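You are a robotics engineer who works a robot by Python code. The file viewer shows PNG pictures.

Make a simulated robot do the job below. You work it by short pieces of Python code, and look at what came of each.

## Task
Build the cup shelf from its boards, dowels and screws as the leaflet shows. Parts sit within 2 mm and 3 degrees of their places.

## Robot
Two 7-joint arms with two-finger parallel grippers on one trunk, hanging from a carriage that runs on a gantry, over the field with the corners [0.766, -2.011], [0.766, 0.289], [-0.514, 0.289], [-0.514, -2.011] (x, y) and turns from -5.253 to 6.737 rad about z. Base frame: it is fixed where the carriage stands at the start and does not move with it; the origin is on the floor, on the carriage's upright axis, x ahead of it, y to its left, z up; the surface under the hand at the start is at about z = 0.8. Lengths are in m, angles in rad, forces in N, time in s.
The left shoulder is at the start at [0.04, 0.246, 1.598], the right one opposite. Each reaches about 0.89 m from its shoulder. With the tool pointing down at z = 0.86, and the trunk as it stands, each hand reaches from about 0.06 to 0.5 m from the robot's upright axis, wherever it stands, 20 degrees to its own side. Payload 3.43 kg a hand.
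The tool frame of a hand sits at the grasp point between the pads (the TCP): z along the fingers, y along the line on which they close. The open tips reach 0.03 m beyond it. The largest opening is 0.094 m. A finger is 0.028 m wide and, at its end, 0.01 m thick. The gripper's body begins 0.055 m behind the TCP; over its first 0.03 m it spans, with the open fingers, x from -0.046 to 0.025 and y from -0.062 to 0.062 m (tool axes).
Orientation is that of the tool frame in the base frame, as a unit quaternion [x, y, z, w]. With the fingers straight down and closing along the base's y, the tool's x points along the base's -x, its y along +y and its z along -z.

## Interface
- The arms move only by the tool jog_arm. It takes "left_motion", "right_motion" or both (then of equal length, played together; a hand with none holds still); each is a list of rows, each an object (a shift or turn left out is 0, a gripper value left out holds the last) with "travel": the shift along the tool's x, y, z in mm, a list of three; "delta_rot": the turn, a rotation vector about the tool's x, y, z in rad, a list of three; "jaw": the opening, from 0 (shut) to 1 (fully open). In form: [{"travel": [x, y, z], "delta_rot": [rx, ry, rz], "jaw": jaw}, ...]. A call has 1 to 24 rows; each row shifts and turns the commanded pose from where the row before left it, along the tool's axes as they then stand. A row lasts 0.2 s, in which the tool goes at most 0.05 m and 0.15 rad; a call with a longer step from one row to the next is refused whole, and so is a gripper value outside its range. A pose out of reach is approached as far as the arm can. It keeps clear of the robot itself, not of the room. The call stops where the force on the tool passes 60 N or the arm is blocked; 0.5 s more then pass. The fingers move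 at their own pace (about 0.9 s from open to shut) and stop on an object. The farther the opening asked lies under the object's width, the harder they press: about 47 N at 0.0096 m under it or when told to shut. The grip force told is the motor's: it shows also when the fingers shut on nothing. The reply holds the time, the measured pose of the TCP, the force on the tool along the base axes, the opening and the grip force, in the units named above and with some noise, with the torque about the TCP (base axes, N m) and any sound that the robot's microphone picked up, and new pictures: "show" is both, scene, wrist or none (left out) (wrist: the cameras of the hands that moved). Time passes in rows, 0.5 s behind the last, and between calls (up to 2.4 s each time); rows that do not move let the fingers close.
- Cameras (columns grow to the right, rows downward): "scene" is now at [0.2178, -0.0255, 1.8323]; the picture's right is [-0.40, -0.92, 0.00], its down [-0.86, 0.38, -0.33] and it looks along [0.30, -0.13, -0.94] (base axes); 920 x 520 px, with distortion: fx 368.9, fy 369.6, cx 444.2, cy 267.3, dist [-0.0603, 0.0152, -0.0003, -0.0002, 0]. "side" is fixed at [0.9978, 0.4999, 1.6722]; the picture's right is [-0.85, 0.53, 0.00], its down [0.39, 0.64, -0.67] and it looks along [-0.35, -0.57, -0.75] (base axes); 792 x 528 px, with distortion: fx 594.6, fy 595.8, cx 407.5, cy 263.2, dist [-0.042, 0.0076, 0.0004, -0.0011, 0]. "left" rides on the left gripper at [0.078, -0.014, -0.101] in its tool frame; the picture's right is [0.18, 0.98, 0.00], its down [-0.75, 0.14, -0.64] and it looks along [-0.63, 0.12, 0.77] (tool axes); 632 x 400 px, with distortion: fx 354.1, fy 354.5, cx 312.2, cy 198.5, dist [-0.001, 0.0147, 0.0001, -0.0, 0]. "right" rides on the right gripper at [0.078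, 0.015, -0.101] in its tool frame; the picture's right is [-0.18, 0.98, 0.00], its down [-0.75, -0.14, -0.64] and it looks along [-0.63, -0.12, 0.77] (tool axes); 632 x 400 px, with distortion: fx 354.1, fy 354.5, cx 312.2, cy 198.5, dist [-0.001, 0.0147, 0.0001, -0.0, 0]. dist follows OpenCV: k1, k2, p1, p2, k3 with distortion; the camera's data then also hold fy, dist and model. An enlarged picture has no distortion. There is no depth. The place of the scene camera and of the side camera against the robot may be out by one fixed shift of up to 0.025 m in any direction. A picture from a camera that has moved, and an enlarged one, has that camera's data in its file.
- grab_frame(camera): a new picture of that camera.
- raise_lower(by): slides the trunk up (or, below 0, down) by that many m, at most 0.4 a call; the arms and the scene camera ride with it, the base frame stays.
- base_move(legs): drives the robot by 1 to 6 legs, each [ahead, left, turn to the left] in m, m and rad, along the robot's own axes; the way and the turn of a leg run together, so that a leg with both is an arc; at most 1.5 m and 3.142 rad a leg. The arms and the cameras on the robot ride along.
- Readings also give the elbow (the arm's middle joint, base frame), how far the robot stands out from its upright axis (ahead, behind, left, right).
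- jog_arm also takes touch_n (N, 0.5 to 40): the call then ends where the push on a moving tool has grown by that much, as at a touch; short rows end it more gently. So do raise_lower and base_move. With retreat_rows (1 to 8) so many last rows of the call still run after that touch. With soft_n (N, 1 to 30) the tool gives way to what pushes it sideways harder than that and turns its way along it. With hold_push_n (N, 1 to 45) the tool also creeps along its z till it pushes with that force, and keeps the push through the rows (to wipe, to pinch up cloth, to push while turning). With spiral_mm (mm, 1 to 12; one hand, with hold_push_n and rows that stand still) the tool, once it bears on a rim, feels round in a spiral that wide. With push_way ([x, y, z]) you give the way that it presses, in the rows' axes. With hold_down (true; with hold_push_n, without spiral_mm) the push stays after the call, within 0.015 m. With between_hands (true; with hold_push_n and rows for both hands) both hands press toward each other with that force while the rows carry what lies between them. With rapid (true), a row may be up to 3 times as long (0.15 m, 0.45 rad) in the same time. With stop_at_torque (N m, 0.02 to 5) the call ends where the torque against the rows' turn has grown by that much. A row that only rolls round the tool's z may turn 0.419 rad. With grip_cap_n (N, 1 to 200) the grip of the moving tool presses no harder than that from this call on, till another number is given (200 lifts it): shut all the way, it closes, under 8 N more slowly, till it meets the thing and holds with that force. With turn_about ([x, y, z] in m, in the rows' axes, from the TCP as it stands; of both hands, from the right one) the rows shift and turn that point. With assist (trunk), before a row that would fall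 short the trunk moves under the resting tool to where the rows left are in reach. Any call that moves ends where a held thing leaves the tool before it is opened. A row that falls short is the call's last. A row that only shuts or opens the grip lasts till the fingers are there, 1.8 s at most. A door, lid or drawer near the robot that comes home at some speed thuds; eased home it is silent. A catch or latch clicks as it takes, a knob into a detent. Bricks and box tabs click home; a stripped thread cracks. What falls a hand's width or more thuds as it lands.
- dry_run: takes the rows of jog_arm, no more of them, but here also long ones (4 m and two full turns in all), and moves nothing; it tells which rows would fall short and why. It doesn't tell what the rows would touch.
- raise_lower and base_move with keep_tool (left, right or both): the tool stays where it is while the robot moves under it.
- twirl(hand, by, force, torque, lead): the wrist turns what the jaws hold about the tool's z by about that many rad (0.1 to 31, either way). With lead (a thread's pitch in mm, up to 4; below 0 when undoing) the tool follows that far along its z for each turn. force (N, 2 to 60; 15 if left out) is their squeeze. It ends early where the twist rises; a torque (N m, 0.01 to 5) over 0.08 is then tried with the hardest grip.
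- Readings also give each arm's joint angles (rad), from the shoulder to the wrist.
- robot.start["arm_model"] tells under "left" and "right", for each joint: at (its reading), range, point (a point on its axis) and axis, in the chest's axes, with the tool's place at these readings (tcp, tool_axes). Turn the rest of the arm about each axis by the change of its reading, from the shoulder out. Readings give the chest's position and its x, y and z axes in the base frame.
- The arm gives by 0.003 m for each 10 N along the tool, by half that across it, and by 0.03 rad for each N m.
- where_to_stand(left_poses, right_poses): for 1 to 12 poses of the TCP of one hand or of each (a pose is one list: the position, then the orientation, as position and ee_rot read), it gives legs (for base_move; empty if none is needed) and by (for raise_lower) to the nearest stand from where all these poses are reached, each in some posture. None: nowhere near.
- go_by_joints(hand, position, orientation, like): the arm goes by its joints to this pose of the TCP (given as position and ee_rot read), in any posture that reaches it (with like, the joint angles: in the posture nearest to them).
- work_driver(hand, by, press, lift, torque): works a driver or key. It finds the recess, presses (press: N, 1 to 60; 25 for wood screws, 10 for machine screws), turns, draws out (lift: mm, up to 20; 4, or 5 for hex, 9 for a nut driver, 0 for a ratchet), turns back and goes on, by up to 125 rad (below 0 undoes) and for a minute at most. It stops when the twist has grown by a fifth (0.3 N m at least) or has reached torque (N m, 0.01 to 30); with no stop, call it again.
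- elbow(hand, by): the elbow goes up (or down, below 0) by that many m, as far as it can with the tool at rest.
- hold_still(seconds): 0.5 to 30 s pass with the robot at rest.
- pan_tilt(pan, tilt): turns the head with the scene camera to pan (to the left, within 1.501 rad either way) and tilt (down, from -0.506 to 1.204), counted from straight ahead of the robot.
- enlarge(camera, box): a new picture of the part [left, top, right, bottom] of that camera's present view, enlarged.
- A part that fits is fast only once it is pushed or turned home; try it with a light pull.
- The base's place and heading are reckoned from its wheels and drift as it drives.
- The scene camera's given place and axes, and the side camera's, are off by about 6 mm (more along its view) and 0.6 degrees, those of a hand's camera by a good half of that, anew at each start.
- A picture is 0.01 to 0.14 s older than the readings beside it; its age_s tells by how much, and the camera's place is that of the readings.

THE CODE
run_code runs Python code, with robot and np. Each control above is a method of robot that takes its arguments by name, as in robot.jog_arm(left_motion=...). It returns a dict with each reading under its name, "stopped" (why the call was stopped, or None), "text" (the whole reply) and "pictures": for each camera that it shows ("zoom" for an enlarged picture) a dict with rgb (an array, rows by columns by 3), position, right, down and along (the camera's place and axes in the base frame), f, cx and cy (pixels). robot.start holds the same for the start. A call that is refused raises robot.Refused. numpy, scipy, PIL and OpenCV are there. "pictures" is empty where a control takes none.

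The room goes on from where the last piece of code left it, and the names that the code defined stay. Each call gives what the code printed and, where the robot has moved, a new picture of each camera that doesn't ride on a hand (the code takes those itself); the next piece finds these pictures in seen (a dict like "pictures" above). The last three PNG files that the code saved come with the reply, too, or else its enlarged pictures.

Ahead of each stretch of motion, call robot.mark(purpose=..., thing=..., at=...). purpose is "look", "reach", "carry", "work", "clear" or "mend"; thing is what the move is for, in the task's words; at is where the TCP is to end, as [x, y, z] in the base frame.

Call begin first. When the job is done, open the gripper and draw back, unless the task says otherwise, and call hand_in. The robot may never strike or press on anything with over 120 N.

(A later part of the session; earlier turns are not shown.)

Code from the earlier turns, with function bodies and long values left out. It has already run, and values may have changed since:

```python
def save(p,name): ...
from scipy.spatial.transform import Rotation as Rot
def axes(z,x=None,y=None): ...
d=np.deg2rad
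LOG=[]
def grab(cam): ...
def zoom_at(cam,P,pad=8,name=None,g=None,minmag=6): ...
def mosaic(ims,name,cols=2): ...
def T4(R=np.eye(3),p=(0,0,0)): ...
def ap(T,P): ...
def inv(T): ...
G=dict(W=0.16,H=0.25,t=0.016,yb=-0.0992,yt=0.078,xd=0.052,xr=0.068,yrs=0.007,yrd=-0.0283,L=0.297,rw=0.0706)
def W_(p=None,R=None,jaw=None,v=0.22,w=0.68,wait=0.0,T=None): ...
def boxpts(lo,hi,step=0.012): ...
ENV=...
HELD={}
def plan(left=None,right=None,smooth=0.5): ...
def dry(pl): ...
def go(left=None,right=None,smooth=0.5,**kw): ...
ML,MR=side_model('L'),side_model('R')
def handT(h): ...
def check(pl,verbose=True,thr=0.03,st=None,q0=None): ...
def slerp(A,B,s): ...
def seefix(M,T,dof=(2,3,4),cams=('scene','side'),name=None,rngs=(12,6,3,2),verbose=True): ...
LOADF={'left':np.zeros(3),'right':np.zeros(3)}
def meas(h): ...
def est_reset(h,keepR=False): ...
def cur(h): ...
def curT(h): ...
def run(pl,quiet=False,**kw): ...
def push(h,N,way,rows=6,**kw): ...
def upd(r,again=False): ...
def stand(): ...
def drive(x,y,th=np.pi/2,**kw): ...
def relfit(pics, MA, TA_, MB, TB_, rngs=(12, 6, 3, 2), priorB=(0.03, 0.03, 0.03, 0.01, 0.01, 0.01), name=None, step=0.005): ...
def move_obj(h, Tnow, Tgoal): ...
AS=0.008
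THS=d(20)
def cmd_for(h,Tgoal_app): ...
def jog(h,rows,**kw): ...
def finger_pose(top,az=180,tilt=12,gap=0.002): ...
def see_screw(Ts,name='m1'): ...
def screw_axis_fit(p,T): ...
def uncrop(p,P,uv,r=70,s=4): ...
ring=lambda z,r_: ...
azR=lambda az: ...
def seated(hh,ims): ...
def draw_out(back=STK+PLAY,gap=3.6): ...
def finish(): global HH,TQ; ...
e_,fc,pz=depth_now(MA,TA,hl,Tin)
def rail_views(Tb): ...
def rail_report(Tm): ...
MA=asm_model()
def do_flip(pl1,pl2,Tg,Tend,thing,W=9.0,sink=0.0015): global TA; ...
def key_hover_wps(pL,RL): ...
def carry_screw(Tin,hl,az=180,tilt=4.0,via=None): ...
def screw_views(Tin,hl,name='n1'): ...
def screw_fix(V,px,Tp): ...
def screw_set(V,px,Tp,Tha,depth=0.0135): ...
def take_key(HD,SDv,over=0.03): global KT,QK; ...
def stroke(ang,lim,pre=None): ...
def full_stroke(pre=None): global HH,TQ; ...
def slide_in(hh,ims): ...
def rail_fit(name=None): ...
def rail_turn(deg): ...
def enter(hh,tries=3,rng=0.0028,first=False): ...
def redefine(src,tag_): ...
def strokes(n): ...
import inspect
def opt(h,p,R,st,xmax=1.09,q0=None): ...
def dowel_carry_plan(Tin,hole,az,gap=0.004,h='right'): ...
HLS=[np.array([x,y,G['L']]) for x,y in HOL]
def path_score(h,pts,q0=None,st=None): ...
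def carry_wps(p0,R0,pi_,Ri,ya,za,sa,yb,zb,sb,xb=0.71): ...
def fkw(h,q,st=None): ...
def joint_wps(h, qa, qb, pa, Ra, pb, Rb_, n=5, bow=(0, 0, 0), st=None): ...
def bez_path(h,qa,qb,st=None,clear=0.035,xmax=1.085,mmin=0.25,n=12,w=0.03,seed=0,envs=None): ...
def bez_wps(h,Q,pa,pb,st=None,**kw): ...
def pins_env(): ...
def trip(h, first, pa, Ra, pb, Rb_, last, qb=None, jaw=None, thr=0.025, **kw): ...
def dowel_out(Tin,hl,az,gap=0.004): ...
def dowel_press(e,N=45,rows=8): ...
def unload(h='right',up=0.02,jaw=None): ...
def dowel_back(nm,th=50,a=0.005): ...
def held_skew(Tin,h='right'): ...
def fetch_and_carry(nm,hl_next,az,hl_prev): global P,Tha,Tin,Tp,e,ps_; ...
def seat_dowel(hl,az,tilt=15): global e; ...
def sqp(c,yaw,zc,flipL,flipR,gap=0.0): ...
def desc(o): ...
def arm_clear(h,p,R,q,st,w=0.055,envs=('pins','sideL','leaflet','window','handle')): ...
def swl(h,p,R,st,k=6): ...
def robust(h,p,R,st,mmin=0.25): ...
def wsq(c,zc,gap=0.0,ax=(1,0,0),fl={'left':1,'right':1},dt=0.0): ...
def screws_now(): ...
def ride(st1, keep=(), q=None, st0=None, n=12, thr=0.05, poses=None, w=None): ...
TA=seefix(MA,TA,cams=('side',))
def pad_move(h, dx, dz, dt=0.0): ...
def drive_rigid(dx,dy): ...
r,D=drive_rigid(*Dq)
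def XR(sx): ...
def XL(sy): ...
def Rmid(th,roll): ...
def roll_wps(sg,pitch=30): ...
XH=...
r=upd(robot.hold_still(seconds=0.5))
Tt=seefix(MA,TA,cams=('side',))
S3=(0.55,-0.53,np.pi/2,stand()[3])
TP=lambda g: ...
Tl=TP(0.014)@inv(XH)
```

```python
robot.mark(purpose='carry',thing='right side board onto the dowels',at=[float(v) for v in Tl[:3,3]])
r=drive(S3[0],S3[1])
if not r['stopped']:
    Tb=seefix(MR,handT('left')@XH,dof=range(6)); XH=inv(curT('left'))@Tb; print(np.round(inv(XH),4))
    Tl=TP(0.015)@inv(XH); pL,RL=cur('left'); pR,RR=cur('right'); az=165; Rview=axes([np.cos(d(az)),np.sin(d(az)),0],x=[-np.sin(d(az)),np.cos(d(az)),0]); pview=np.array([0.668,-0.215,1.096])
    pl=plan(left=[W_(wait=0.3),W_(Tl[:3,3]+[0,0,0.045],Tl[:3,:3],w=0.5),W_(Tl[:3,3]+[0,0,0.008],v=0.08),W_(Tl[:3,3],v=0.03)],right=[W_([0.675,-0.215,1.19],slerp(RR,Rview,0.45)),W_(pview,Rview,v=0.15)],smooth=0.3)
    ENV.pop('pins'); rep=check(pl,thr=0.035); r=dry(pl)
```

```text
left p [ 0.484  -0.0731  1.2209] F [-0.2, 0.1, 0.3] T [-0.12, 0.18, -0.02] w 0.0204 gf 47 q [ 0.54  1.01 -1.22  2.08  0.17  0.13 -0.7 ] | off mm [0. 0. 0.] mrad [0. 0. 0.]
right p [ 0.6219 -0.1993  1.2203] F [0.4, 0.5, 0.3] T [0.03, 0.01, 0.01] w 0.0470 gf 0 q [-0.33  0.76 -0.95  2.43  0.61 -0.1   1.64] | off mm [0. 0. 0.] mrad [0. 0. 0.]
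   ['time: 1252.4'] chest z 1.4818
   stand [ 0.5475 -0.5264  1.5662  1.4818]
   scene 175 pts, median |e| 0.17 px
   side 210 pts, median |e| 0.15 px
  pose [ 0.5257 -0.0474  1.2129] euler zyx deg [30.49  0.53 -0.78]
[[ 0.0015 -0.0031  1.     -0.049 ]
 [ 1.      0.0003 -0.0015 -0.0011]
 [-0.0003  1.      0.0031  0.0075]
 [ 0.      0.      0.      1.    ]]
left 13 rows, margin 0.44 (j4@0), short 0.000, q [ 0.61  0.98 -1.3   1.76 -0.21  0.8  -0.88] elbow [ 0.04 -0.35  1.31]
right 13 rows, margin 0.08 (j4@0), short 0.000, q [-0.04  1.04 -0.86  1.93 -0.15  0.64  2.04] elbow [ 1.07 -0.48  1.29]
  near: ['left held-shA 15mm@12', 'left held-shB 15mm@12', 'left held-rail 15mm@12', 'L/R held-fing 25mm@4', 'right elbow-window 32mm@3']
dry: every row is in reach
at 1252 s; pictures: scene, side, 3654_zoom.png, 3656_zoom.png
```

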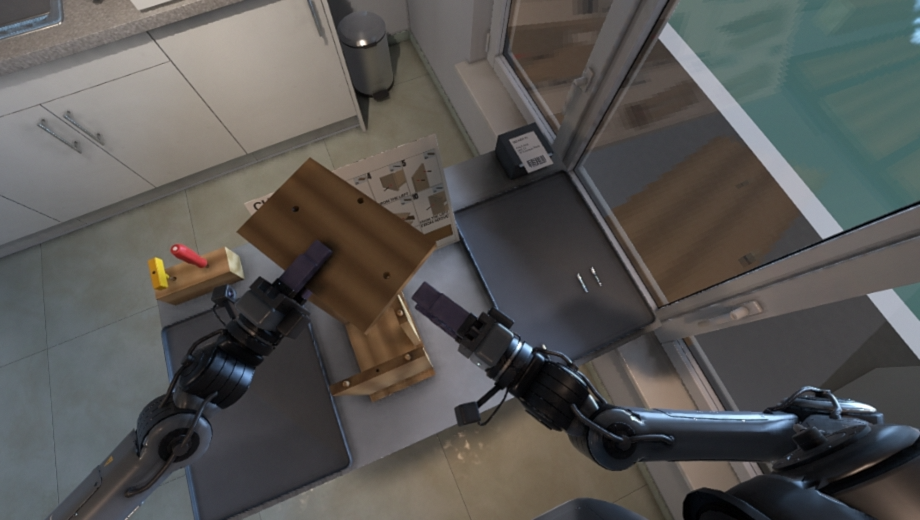

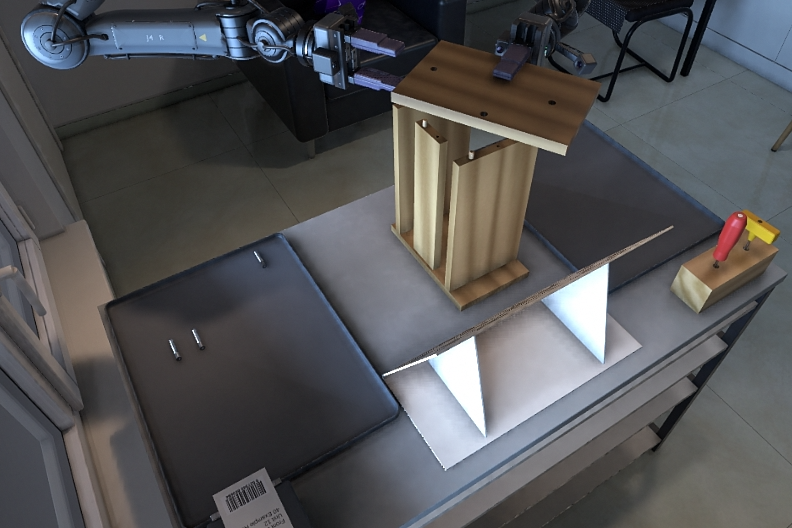

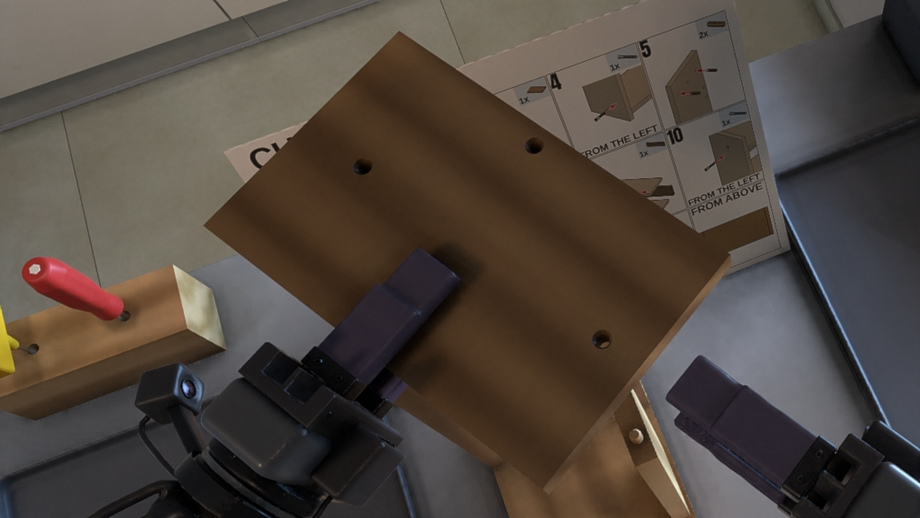

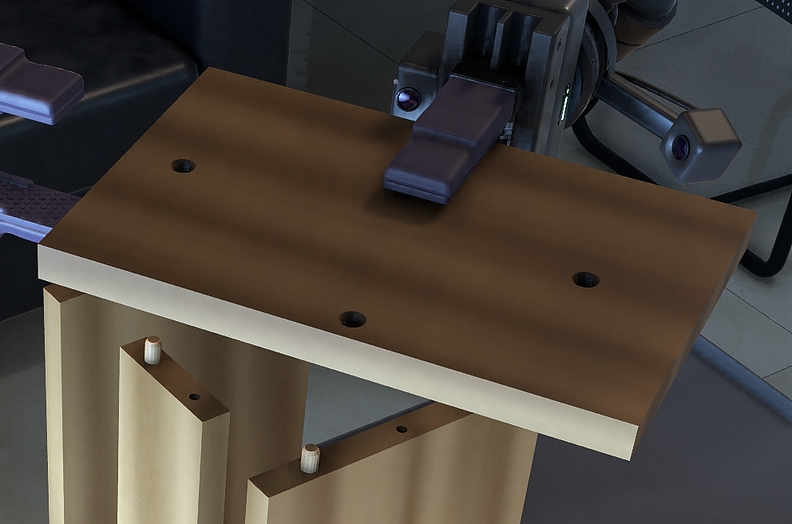

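```python
Tl=TP(0.017)@inv(XH)
pl=plan(left=[W_(wait=0.4),W_(Tl[:3,3]+[0,0,0.045],Tl[:3,:3],w=0.5),W_(Tl[:3,3]+[0,0,0.008],v=0.08),W_(Tl[:3,3],v=0.03)],right=[W_([0.668,-0.21,1.175],slerp(RR,Rview,0.4)),W_(pview,Rview,v=0.15)],smooth=0.3)
rep=check(pl,thr=0.04); r=dry(pl)
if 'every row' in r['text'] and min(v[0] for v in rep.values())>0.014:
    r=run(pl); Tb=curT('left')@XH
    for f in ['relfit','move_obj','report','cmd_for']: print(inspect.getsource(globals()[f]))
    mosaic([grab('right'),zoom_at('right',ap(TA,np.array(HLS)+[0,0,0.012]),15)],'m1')
```

```text
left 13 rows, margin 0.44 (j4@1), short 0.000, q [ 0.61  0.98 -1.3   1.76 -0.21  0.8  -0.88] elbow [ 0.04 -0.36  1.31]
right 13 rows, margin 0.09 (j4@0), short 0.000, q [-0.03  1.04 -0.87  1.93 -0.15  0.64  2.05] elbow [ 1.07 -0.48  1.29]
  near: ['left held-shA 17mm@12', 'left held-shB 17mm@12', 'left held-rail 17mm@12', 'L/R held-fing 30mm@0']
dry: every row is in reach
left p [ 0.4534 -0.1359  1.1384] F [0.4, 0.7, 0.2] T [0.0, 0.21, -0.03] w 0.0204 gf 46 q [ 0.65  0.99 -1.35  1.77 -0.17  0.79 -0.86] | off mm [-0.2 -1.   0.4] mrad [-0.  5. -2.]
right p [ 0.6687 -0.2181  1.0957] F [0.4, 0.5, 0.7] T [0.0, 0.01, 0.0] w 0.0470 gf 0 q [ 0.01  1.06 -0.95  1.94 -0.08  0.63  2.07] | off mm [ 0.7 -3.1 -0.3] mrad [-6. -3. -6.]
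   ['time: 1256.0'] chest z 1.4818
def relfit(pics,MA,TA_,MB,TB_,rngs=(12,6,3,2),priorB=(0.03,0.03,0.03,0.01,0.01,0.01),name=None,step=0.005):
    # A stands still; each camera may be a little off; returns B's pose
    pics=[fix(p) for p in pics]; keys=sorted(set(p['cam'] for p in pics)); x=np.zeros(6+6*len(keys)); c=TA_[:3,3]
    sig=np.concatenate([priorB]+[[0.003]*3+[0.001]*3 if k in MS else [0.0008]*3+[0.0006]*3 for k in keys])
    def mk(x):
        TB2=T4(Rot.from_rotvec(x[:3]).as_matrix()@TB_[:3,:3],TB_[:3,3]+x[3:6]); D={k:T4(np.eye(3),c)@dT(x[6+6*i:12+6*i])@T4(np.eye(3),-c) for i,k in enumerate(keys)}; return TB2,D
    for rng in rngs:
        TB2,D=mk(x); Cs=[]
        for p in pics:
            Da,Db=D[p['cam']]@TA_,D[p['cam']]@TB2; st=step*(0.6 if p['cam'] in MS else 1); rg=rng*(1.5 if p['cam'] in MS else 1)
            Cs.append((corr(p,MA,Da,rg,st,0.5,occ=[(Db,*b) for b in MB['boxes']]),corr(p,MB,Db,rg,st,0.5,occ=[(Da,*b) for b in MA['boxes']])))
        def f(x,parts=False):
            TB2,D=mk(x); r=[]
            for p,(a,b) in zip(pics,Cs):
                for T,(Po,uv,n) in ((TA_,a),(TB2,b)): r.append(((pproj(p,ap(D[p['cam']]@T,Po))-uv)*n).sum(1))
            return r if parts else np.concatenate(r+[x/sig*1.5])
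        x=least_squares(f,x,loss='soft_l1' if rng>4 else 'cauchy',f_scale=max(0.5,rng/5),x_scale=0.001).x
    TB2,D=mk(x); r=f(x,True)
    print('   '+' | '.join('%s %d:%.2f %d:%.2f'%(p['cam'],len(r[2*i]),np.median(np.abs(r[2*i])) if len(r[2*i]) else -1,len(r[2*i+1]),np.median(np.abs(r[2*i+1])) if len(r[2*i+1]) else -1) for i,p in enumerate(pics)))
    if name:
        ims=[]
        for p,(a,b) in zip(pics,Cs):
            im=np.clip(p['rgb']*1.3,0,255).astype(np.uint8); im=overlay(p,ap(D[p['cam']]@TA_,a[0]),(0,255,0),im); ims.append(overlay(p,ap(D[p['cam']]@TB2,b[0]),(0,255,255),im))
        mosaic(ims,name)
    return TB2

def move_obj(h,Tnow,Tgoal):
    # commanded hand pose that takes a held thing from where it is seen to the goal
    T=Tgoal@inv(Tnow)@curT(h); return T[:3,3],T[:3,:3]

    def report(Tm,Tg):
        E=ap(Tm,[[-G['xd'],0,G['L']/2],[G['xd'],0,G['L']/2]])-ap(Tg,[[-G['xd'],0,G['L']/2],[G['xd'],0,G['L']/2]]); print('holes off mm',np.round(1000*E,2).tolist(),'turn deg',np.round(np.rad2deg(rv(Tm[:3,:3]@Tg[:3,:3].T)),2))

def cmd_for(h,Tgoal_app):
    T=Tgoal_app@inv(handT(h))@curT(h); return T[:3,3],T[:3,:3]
at 1256 s; pictures: scene, side, m1.png
```

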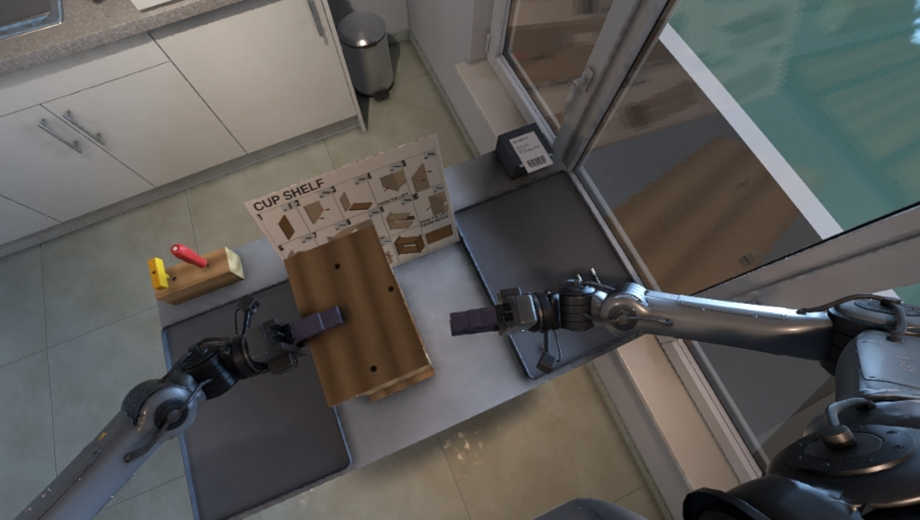

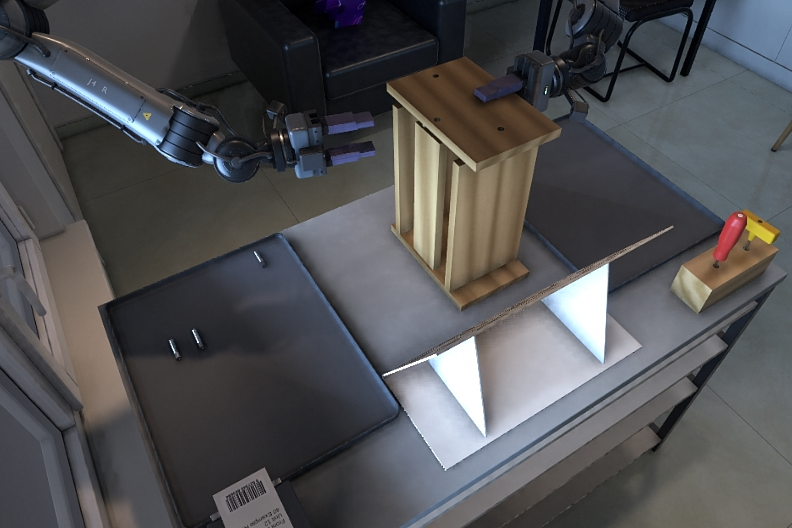

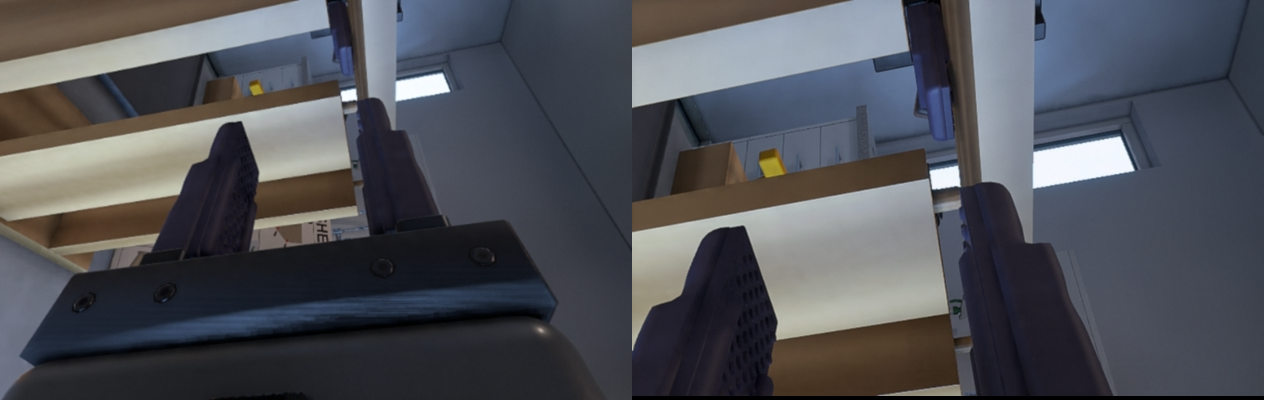

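```python
import inspect
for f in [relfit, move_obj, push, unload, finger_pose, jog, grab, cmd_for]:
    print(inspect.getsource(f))
```

```text
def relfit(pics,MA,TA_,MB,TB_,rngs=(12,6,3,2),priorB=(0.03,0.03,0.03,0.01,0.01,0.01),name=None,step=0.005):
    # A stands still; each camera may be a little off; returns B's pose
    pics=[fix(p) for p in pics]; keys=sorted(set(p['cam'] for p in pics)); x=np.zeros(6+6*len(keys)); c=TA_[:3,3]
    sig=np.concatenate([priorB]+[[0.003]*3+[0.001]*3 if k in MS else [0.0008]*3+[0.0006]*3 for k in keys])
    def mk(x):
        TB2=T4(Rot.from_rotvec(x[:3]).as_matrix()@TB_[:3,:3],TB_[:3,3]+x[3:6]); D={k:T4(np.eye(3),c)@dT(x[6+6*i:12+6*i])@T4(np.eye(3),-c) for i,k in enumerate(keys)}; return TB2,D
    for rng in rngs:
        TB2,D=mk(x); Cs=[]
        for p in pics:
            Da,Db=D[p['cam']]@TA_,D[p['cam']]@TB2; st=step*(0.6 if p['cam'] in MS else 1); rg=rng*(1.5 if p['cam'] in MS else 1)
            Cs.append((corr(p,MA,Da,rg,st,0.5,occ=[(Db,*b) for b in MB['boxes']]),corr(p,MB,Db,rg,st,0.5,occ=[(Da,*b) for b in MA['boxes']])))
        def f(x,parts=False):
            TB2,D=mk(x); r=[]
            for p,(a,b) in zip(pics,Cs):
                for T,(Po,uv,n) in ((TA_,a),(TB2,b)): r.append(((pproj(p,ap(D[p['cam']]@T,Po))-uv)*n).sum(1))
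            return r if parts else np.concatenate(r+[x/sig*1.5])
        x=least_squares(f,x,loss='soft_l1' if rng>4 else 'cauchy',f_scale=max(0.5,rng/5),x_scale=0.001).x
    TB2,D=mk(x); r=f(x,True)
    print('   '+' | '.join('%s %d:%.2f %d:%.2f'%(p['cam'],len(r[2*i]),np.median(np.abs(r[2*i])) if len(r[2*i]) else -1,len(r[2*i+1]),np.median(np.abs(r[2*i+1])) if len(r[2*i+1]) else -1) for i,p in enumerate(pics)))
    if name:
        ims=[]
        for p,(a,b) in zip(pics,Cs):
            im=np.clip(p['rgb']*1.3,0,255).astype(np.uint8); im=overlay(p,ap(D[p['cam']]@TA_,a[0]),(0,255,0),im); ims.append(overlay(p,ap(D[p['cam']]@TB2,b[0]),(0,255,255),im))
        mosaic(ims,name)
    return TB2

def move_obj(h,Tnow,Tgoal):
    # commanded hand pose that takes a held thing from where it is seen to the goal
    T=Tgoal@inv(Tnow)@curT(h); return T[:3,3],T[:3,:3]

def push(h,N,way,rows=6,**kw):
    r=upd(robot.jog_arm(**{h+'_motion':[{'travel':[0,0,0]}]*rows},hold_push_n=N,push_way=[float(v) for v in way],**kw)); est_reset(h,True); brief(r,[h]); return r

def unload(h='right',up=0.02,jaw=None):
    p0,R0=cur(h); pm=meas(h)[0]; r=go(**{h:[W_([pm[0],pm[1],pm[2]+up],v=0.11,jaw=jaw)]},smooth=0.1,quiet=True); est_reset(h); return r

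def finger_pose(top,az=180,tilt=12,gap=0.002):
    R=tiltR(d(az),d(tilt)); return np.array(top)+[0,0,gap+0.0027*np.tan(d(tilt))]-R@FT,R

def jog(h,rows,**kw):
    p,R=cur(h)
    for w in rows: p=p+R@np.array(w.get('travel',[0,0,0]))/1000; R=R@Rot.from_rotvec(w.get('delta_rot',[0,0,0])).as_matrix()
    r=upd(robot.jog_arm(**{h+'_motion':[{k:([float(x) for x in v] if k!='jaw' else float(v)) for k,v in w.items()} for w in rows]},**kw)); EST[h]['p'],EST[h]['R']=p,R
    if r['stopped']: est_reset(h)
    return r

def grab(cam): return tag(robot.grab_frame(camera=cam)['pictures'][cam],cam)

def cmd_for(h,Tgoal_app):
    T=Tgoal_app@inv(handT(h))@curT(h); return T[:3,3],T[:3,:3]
at 1256 s; pictures: none, as the robot has not moved
```

```python
pics=[grab(c) for c in ('side','scene','right','left')]
Tb=curT('left')@XH
print(pz(Tb) if 'pz' in globals() else Tb)
Tb2=relfit(pics[:3],MA,TA,MR,Tb,name='rf300.png')
D=inv(TA)@Tb2; print('rel',np.round(D[:3,3]*1000,2),np.round(np.degrees(Rot.from_matrix(D[:3,:3]).as_rotvec()),2))
D=inv(TA)@Tb; print('by pose',np.round(D[:3,3]*1000,2),np.round(np.degrees(Rot.from_matrix(D[:3,:3]).as_rotvec()),2))
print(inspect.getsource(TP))
print(HLS)
```

```text
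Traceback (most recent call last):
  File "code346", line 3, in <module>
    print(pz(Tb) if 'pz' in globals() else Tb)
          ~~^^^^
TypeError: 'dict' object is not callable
at 1256 s; pictures: none, as the robot has not moved
```

```python
def prel(tag_,A,B):
    D=inv(A)@B; print(tag_,np.round(D[:3,3]*1000,2),np.round(np.degrees(Rot.from_matrix(D[:3,:3]).as_rotvec()),2))
Tb2=relfit(pics[:3],MA,TA,MR,Tb,name='rf300.png')
prel('seen',TA,Tb2); prel('by pose',TA,Tb)
print(HLS)
```

```text
side 596:0.22 260:0.10 | scene 106:0.17 239:0.29 | right 458:0.23 17:0.12
seen [  1.53   0.89 313.75] [-0.05  0.41 -0.04]
by pose [ -0.76  -0.16 314.12] [-0.02  0.14 -0.05]
[array([-0.052 , -0.0992,  0.297 ]), array([-0.052,  0.078,  0.297]), array([ 0.052 , -0.0992,  0.297 ]), array([0.052, 0.078, 0.297]), array([ 0.068 , -0.0283,  0.297 ])]
at 1256 s; pictures: rf300.png.png
```

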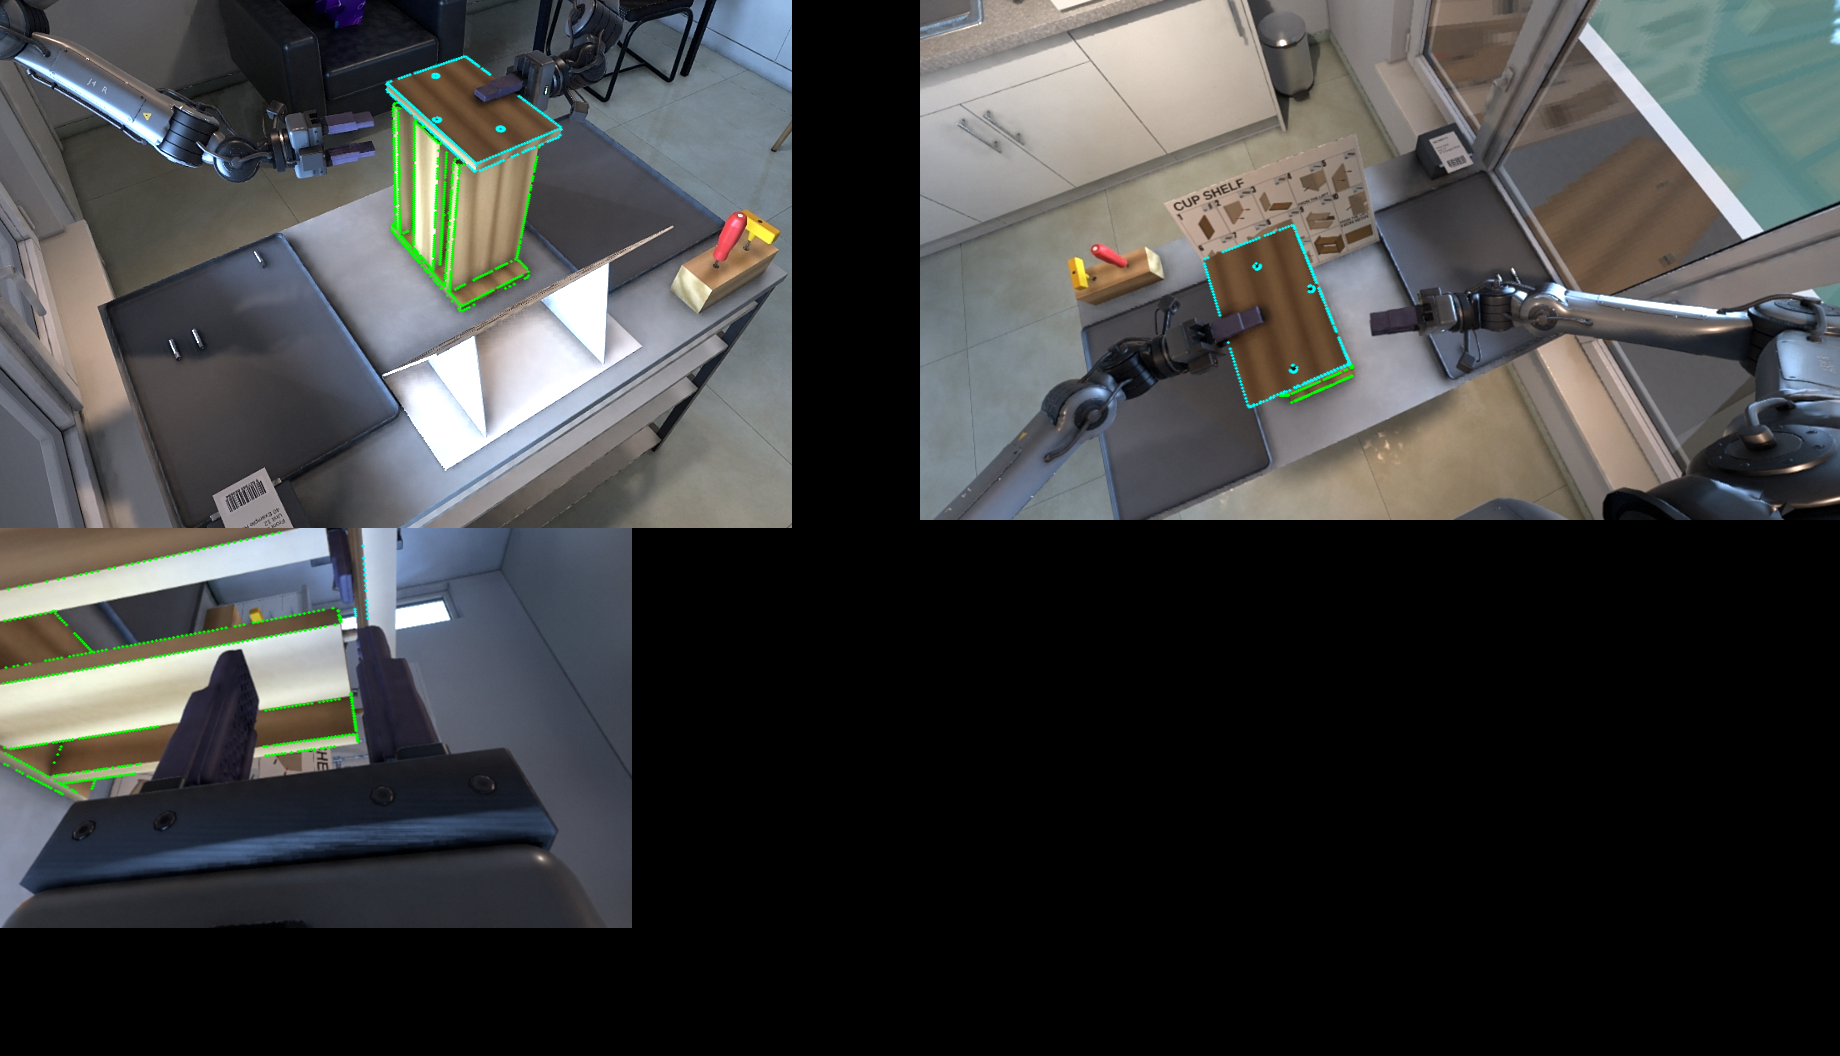

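```python
save(pics[3]['rgb'],'l301.png')
Tb3=relfit(pics,MA,TA,MR,Tb2,name='rf301'); prel('seen4',TA,Tb3)
Tb4=relfit([pics[0],pics[3]],MA,TA,MR,Tb2); prel('side+left',TA,Tb4)
Tb5=relfit([pics[0]],MA,TA,MR,Tb2); prel('side',TA,Tb5)
```

```text
   side 597:0.22 260:0.09 | scene 109:0.17 236:0.26 | right 462:0.23 17:0.06 | left 78:0.13 31:0.11
seen4 [  1.52   0.89 313.76] [-0.01  0.41 -0.04]
code77:7: RuntimeWarning: invalid value encountered in cast
  i=np.clip(np.round(uv).astype(int),0,np.array(p['rgb'].shape[1::-1])-1)
   side 600:0.23 256:0.09 | left 81:0.11 32:0.09
side+left [  1.78   1.34 314.09] [ 0.    0.33 -0.02]
   side 600:0.23 268:0.09
side [  2.03   1.56 314.29] [-0.04  0.33 -0.02]
at 1256 s; pictures: l301.png, rf301.png
```

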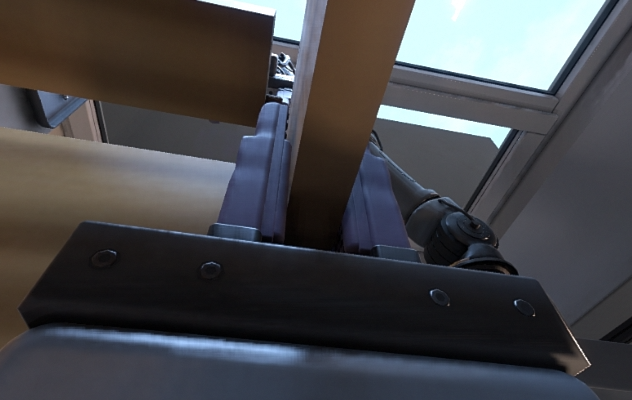

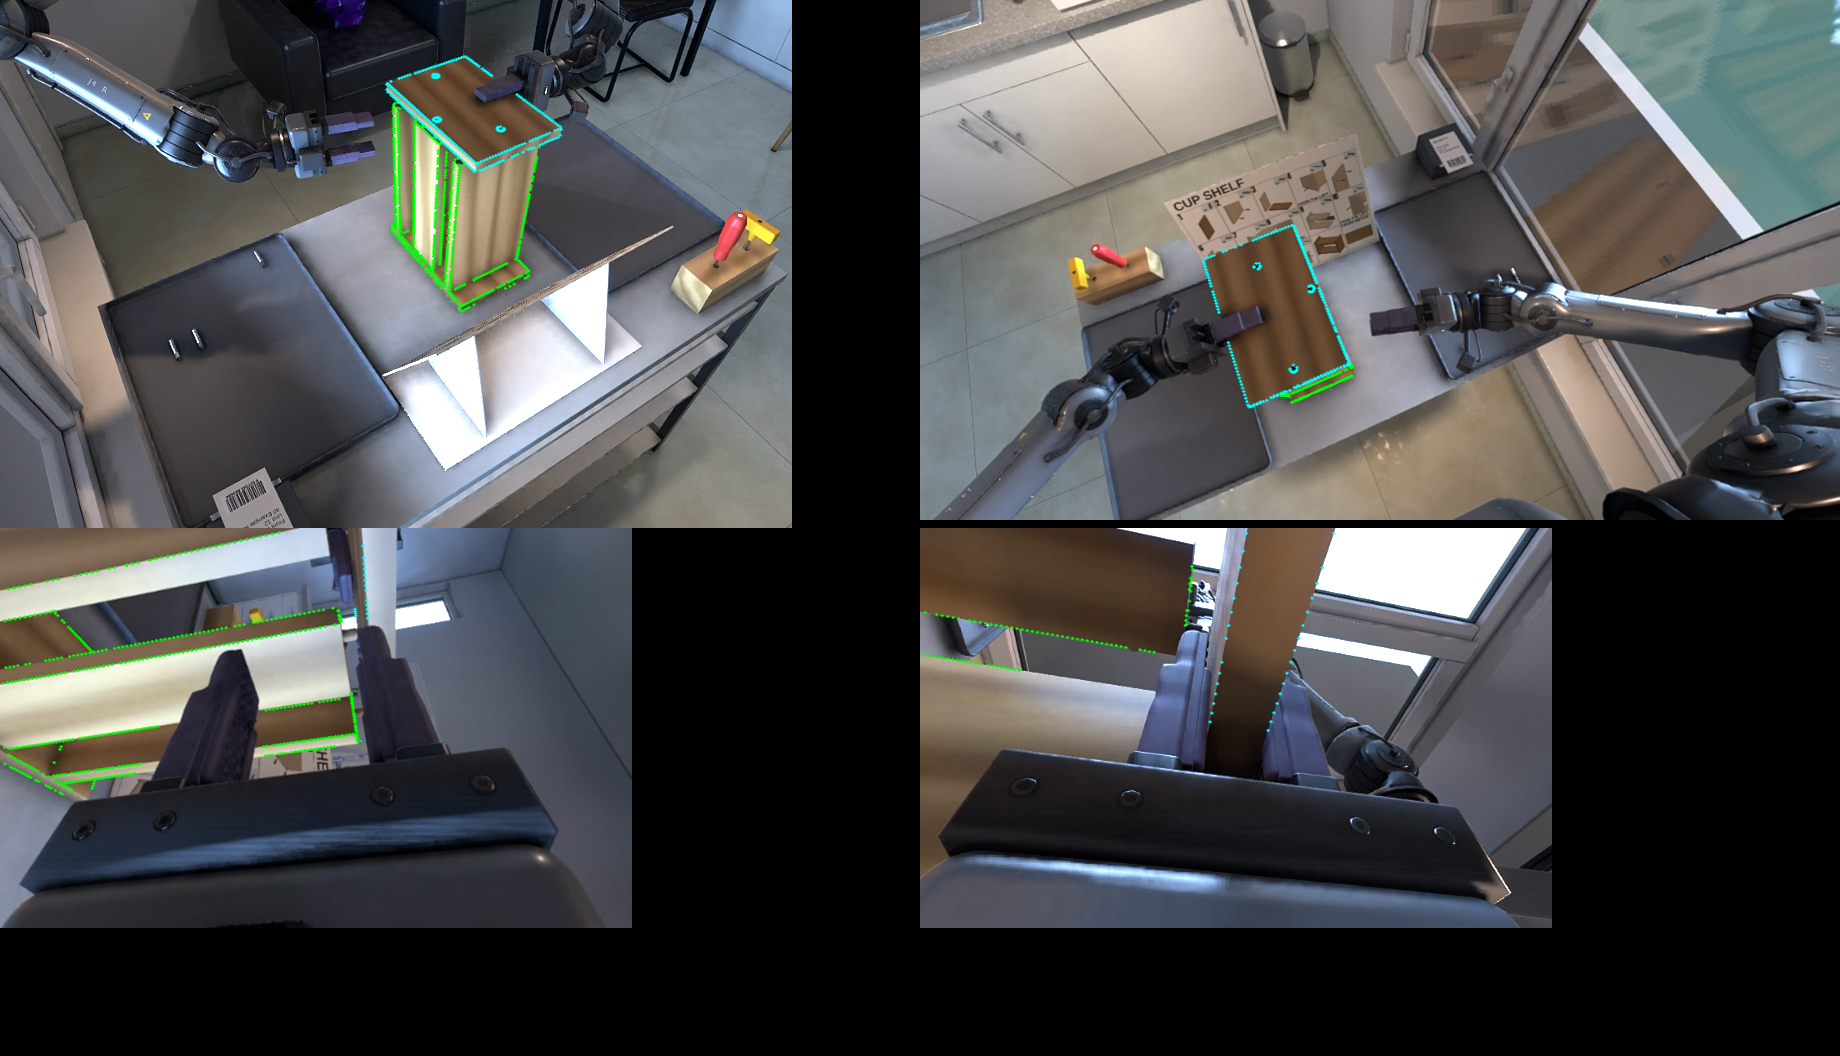

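```python
L_=G['L']
box=lambda xs,ys,zs: ap(TA,np.array([[x,y,z] for x in xs for y in ys for z in zs]))
zs1=zoom_at('side',box((-0.08,0.08),(-0.125,0.125),(L_-0.06,L_+0.035)),g=pics[0])
zs2=zoom_at('side',box((-0.08,0.08),(-0.125,0.125),(-0.016,L_+0.035)),g=pics[0])
zc1=zoom_at('scene',box((-0.08,0.08),(-0.125,0.125),(L_-0.1,L_+0.035)),g=pics[1])
zr1=zoom_at('right',box((0.06,0.08),(-0.125,0.1),(L_-0.03,L_+0.035)),g=pics[2])
Tb6=relfit([zs1,zs2,zc1,zr1,pics[2],pics[3]],MA,TA,MR,Tb2,name='rf302',rngs=(8,4,3,2)); prel('zoom',TA,Tb6)
```

```text
side 233:0.23 262:0.10 | side 609:0.22 272:0.11 | scene 277:0.30 219:0.20 | right 229:0.30 12:0.09 | right 456:0.29 15:0.20 | left 82:0.14 31:0.09
zoom [  0.7    0.84 313.91] [ 0.    0.37 -0.05]
at 1256 s; pictures: rf302.png
```

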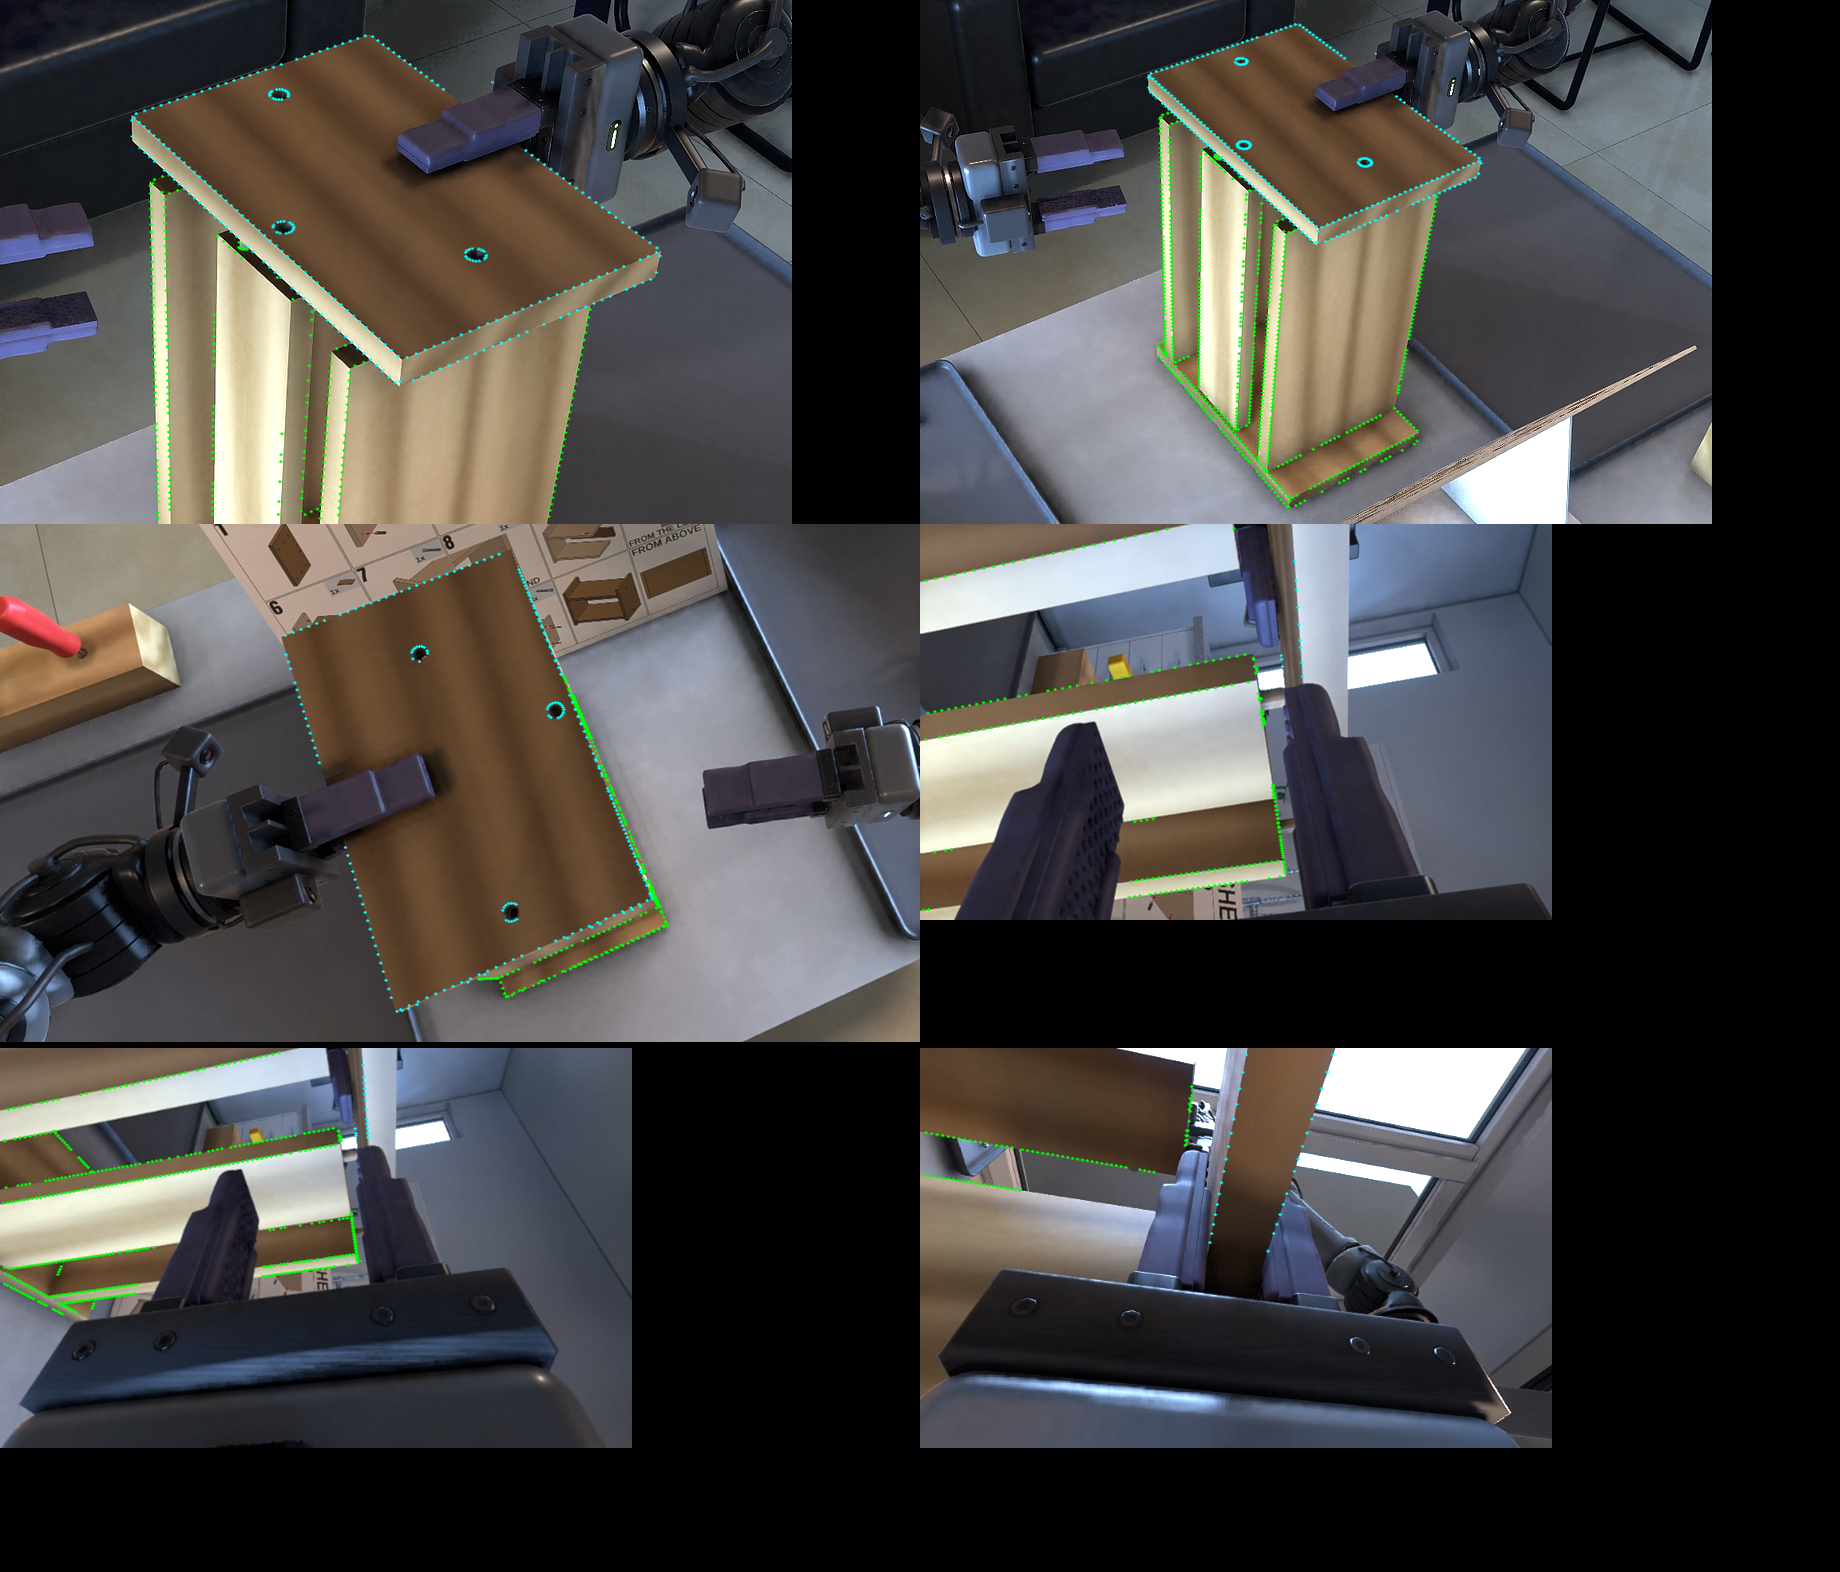

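```python
Tnow=Tb6.copy(); Tnow[0,3]+=0.0002
p1,R1=move_obj('left',Tnow,TP(0.0135)); p2,R2=move_obj('left',Tnow,TP(0.004))
print(np.round(cur('left')[0],4),np.round(p1,4),np.round(p2,4))
XH=inv(curT('left'))@Tnow
robot.mark(purpose='carry',thing='right side',at=[float(v) for v in p2])
r=go(left=[W_(p1,R1,v=0.02),W_(p2,R2,v=0.01)],touch_n=8,smooth=0.05)
print(r['stopped']); prel('cmd',TA,curT('left')@XH); prel('meas',TA,handT('left')@XH)
```

```text
[ 0.4534 -0.1354  1.1383] [ 0.4519 -0.1359  1.1345] [ 0.4519 -0.1359  1.125 ]
left p [ 0.453  -0.1367  1.1283] F [1.0, -3.1, 5.9] T [-0.22, 0.11, -0.04] w 0.0204 gf 47 q [ 0.64  0.98 -1.36  1.74 -0.16  0.82 -0.88] | off mm [ 1.1 -0.8  3.3] mrad [ 0. -2. -4.]
   ['time: 1257.5'] chest z 1.482
None
cmd [ -0.5   0.4 301. ] [-0. -0.  0.]
meas [  0.54  -1.22 304.07] [ 0.03 -0.1  -0.16]
at 1257 s; pictures: scene, side
```

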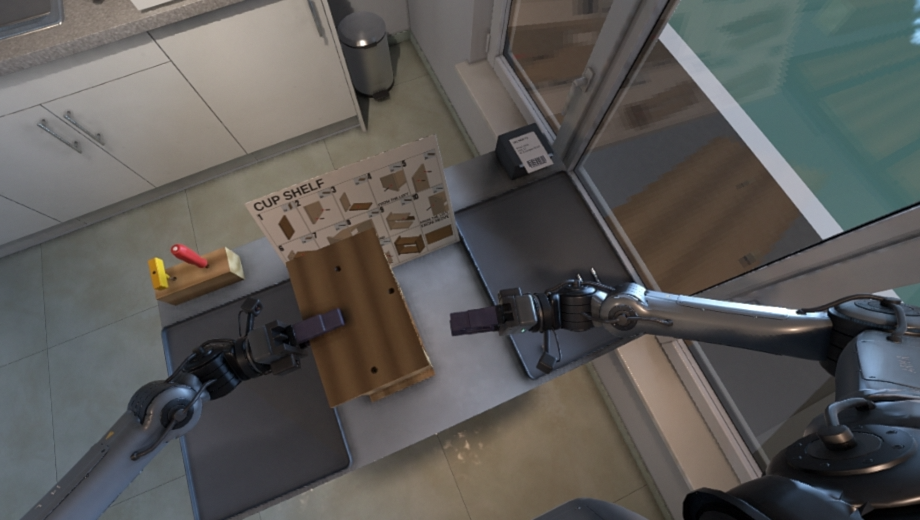

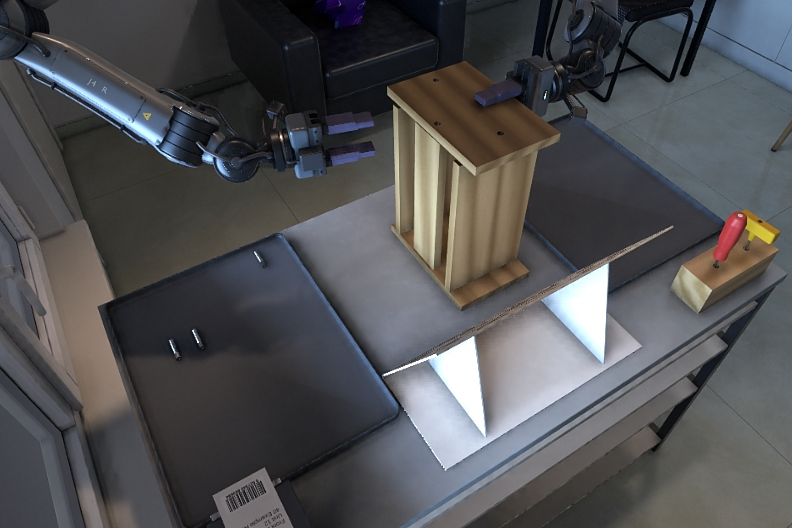

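```python
def see_top(T0,name=None,cams=('side','scene','right')):
    g={c:grab(c) for c in cams}
    P=[zoom_at('side',box((-0.08,0.08),(-0.125,0.125),(L_-0.06,L_+0.035)),g=g['side']),zoom_at('side',box((-0.08,0.08),(-0.125,0.125),(-0.016,L_+0.035)),g=g['side']),
       zoom_at('scene',box((-0.08,0.08),(-0.125,0.125),(L_-0.1,L_+0.035)),g=g['scene'])]+[g[c] for c in cams[2:]]
    T=relfit(P,MA,TA,MR,T0,name=name,rngs=(8,4,3,2)); prel('top',TA,T)
    print('   gaps at dowels mm',np.round([1000*(ap(inv(TA)@T,np.array([h[0],h[1],0]))[2]-L_) for h in HLS],1))
    return T,P
Tb,P=see_top(TP(0.007),'rf303',cams=('side','scene','right','left'))
zr=zoom_at('right',box((0.06,0.08),(-0.125,0.1),(L_-0.03,L_+0.035))); save(zr['rgb'],'zr303.png')
```

```text
side 234:0.24 265:0.09 | side 584:0.21 268:0.10 | scene 292:0.32 216:0.29 | right 449:0.23 30:0.09 | left 83:0.09 30:0.16
top [  0.27   0.   305.25] [-0.11 -0.22 -0.  ]
   gaps at dowels mm [8.3 7.9 8.7 8.3 8.6]
at 1257 s; pictures: rf303.png, zr303.png
```

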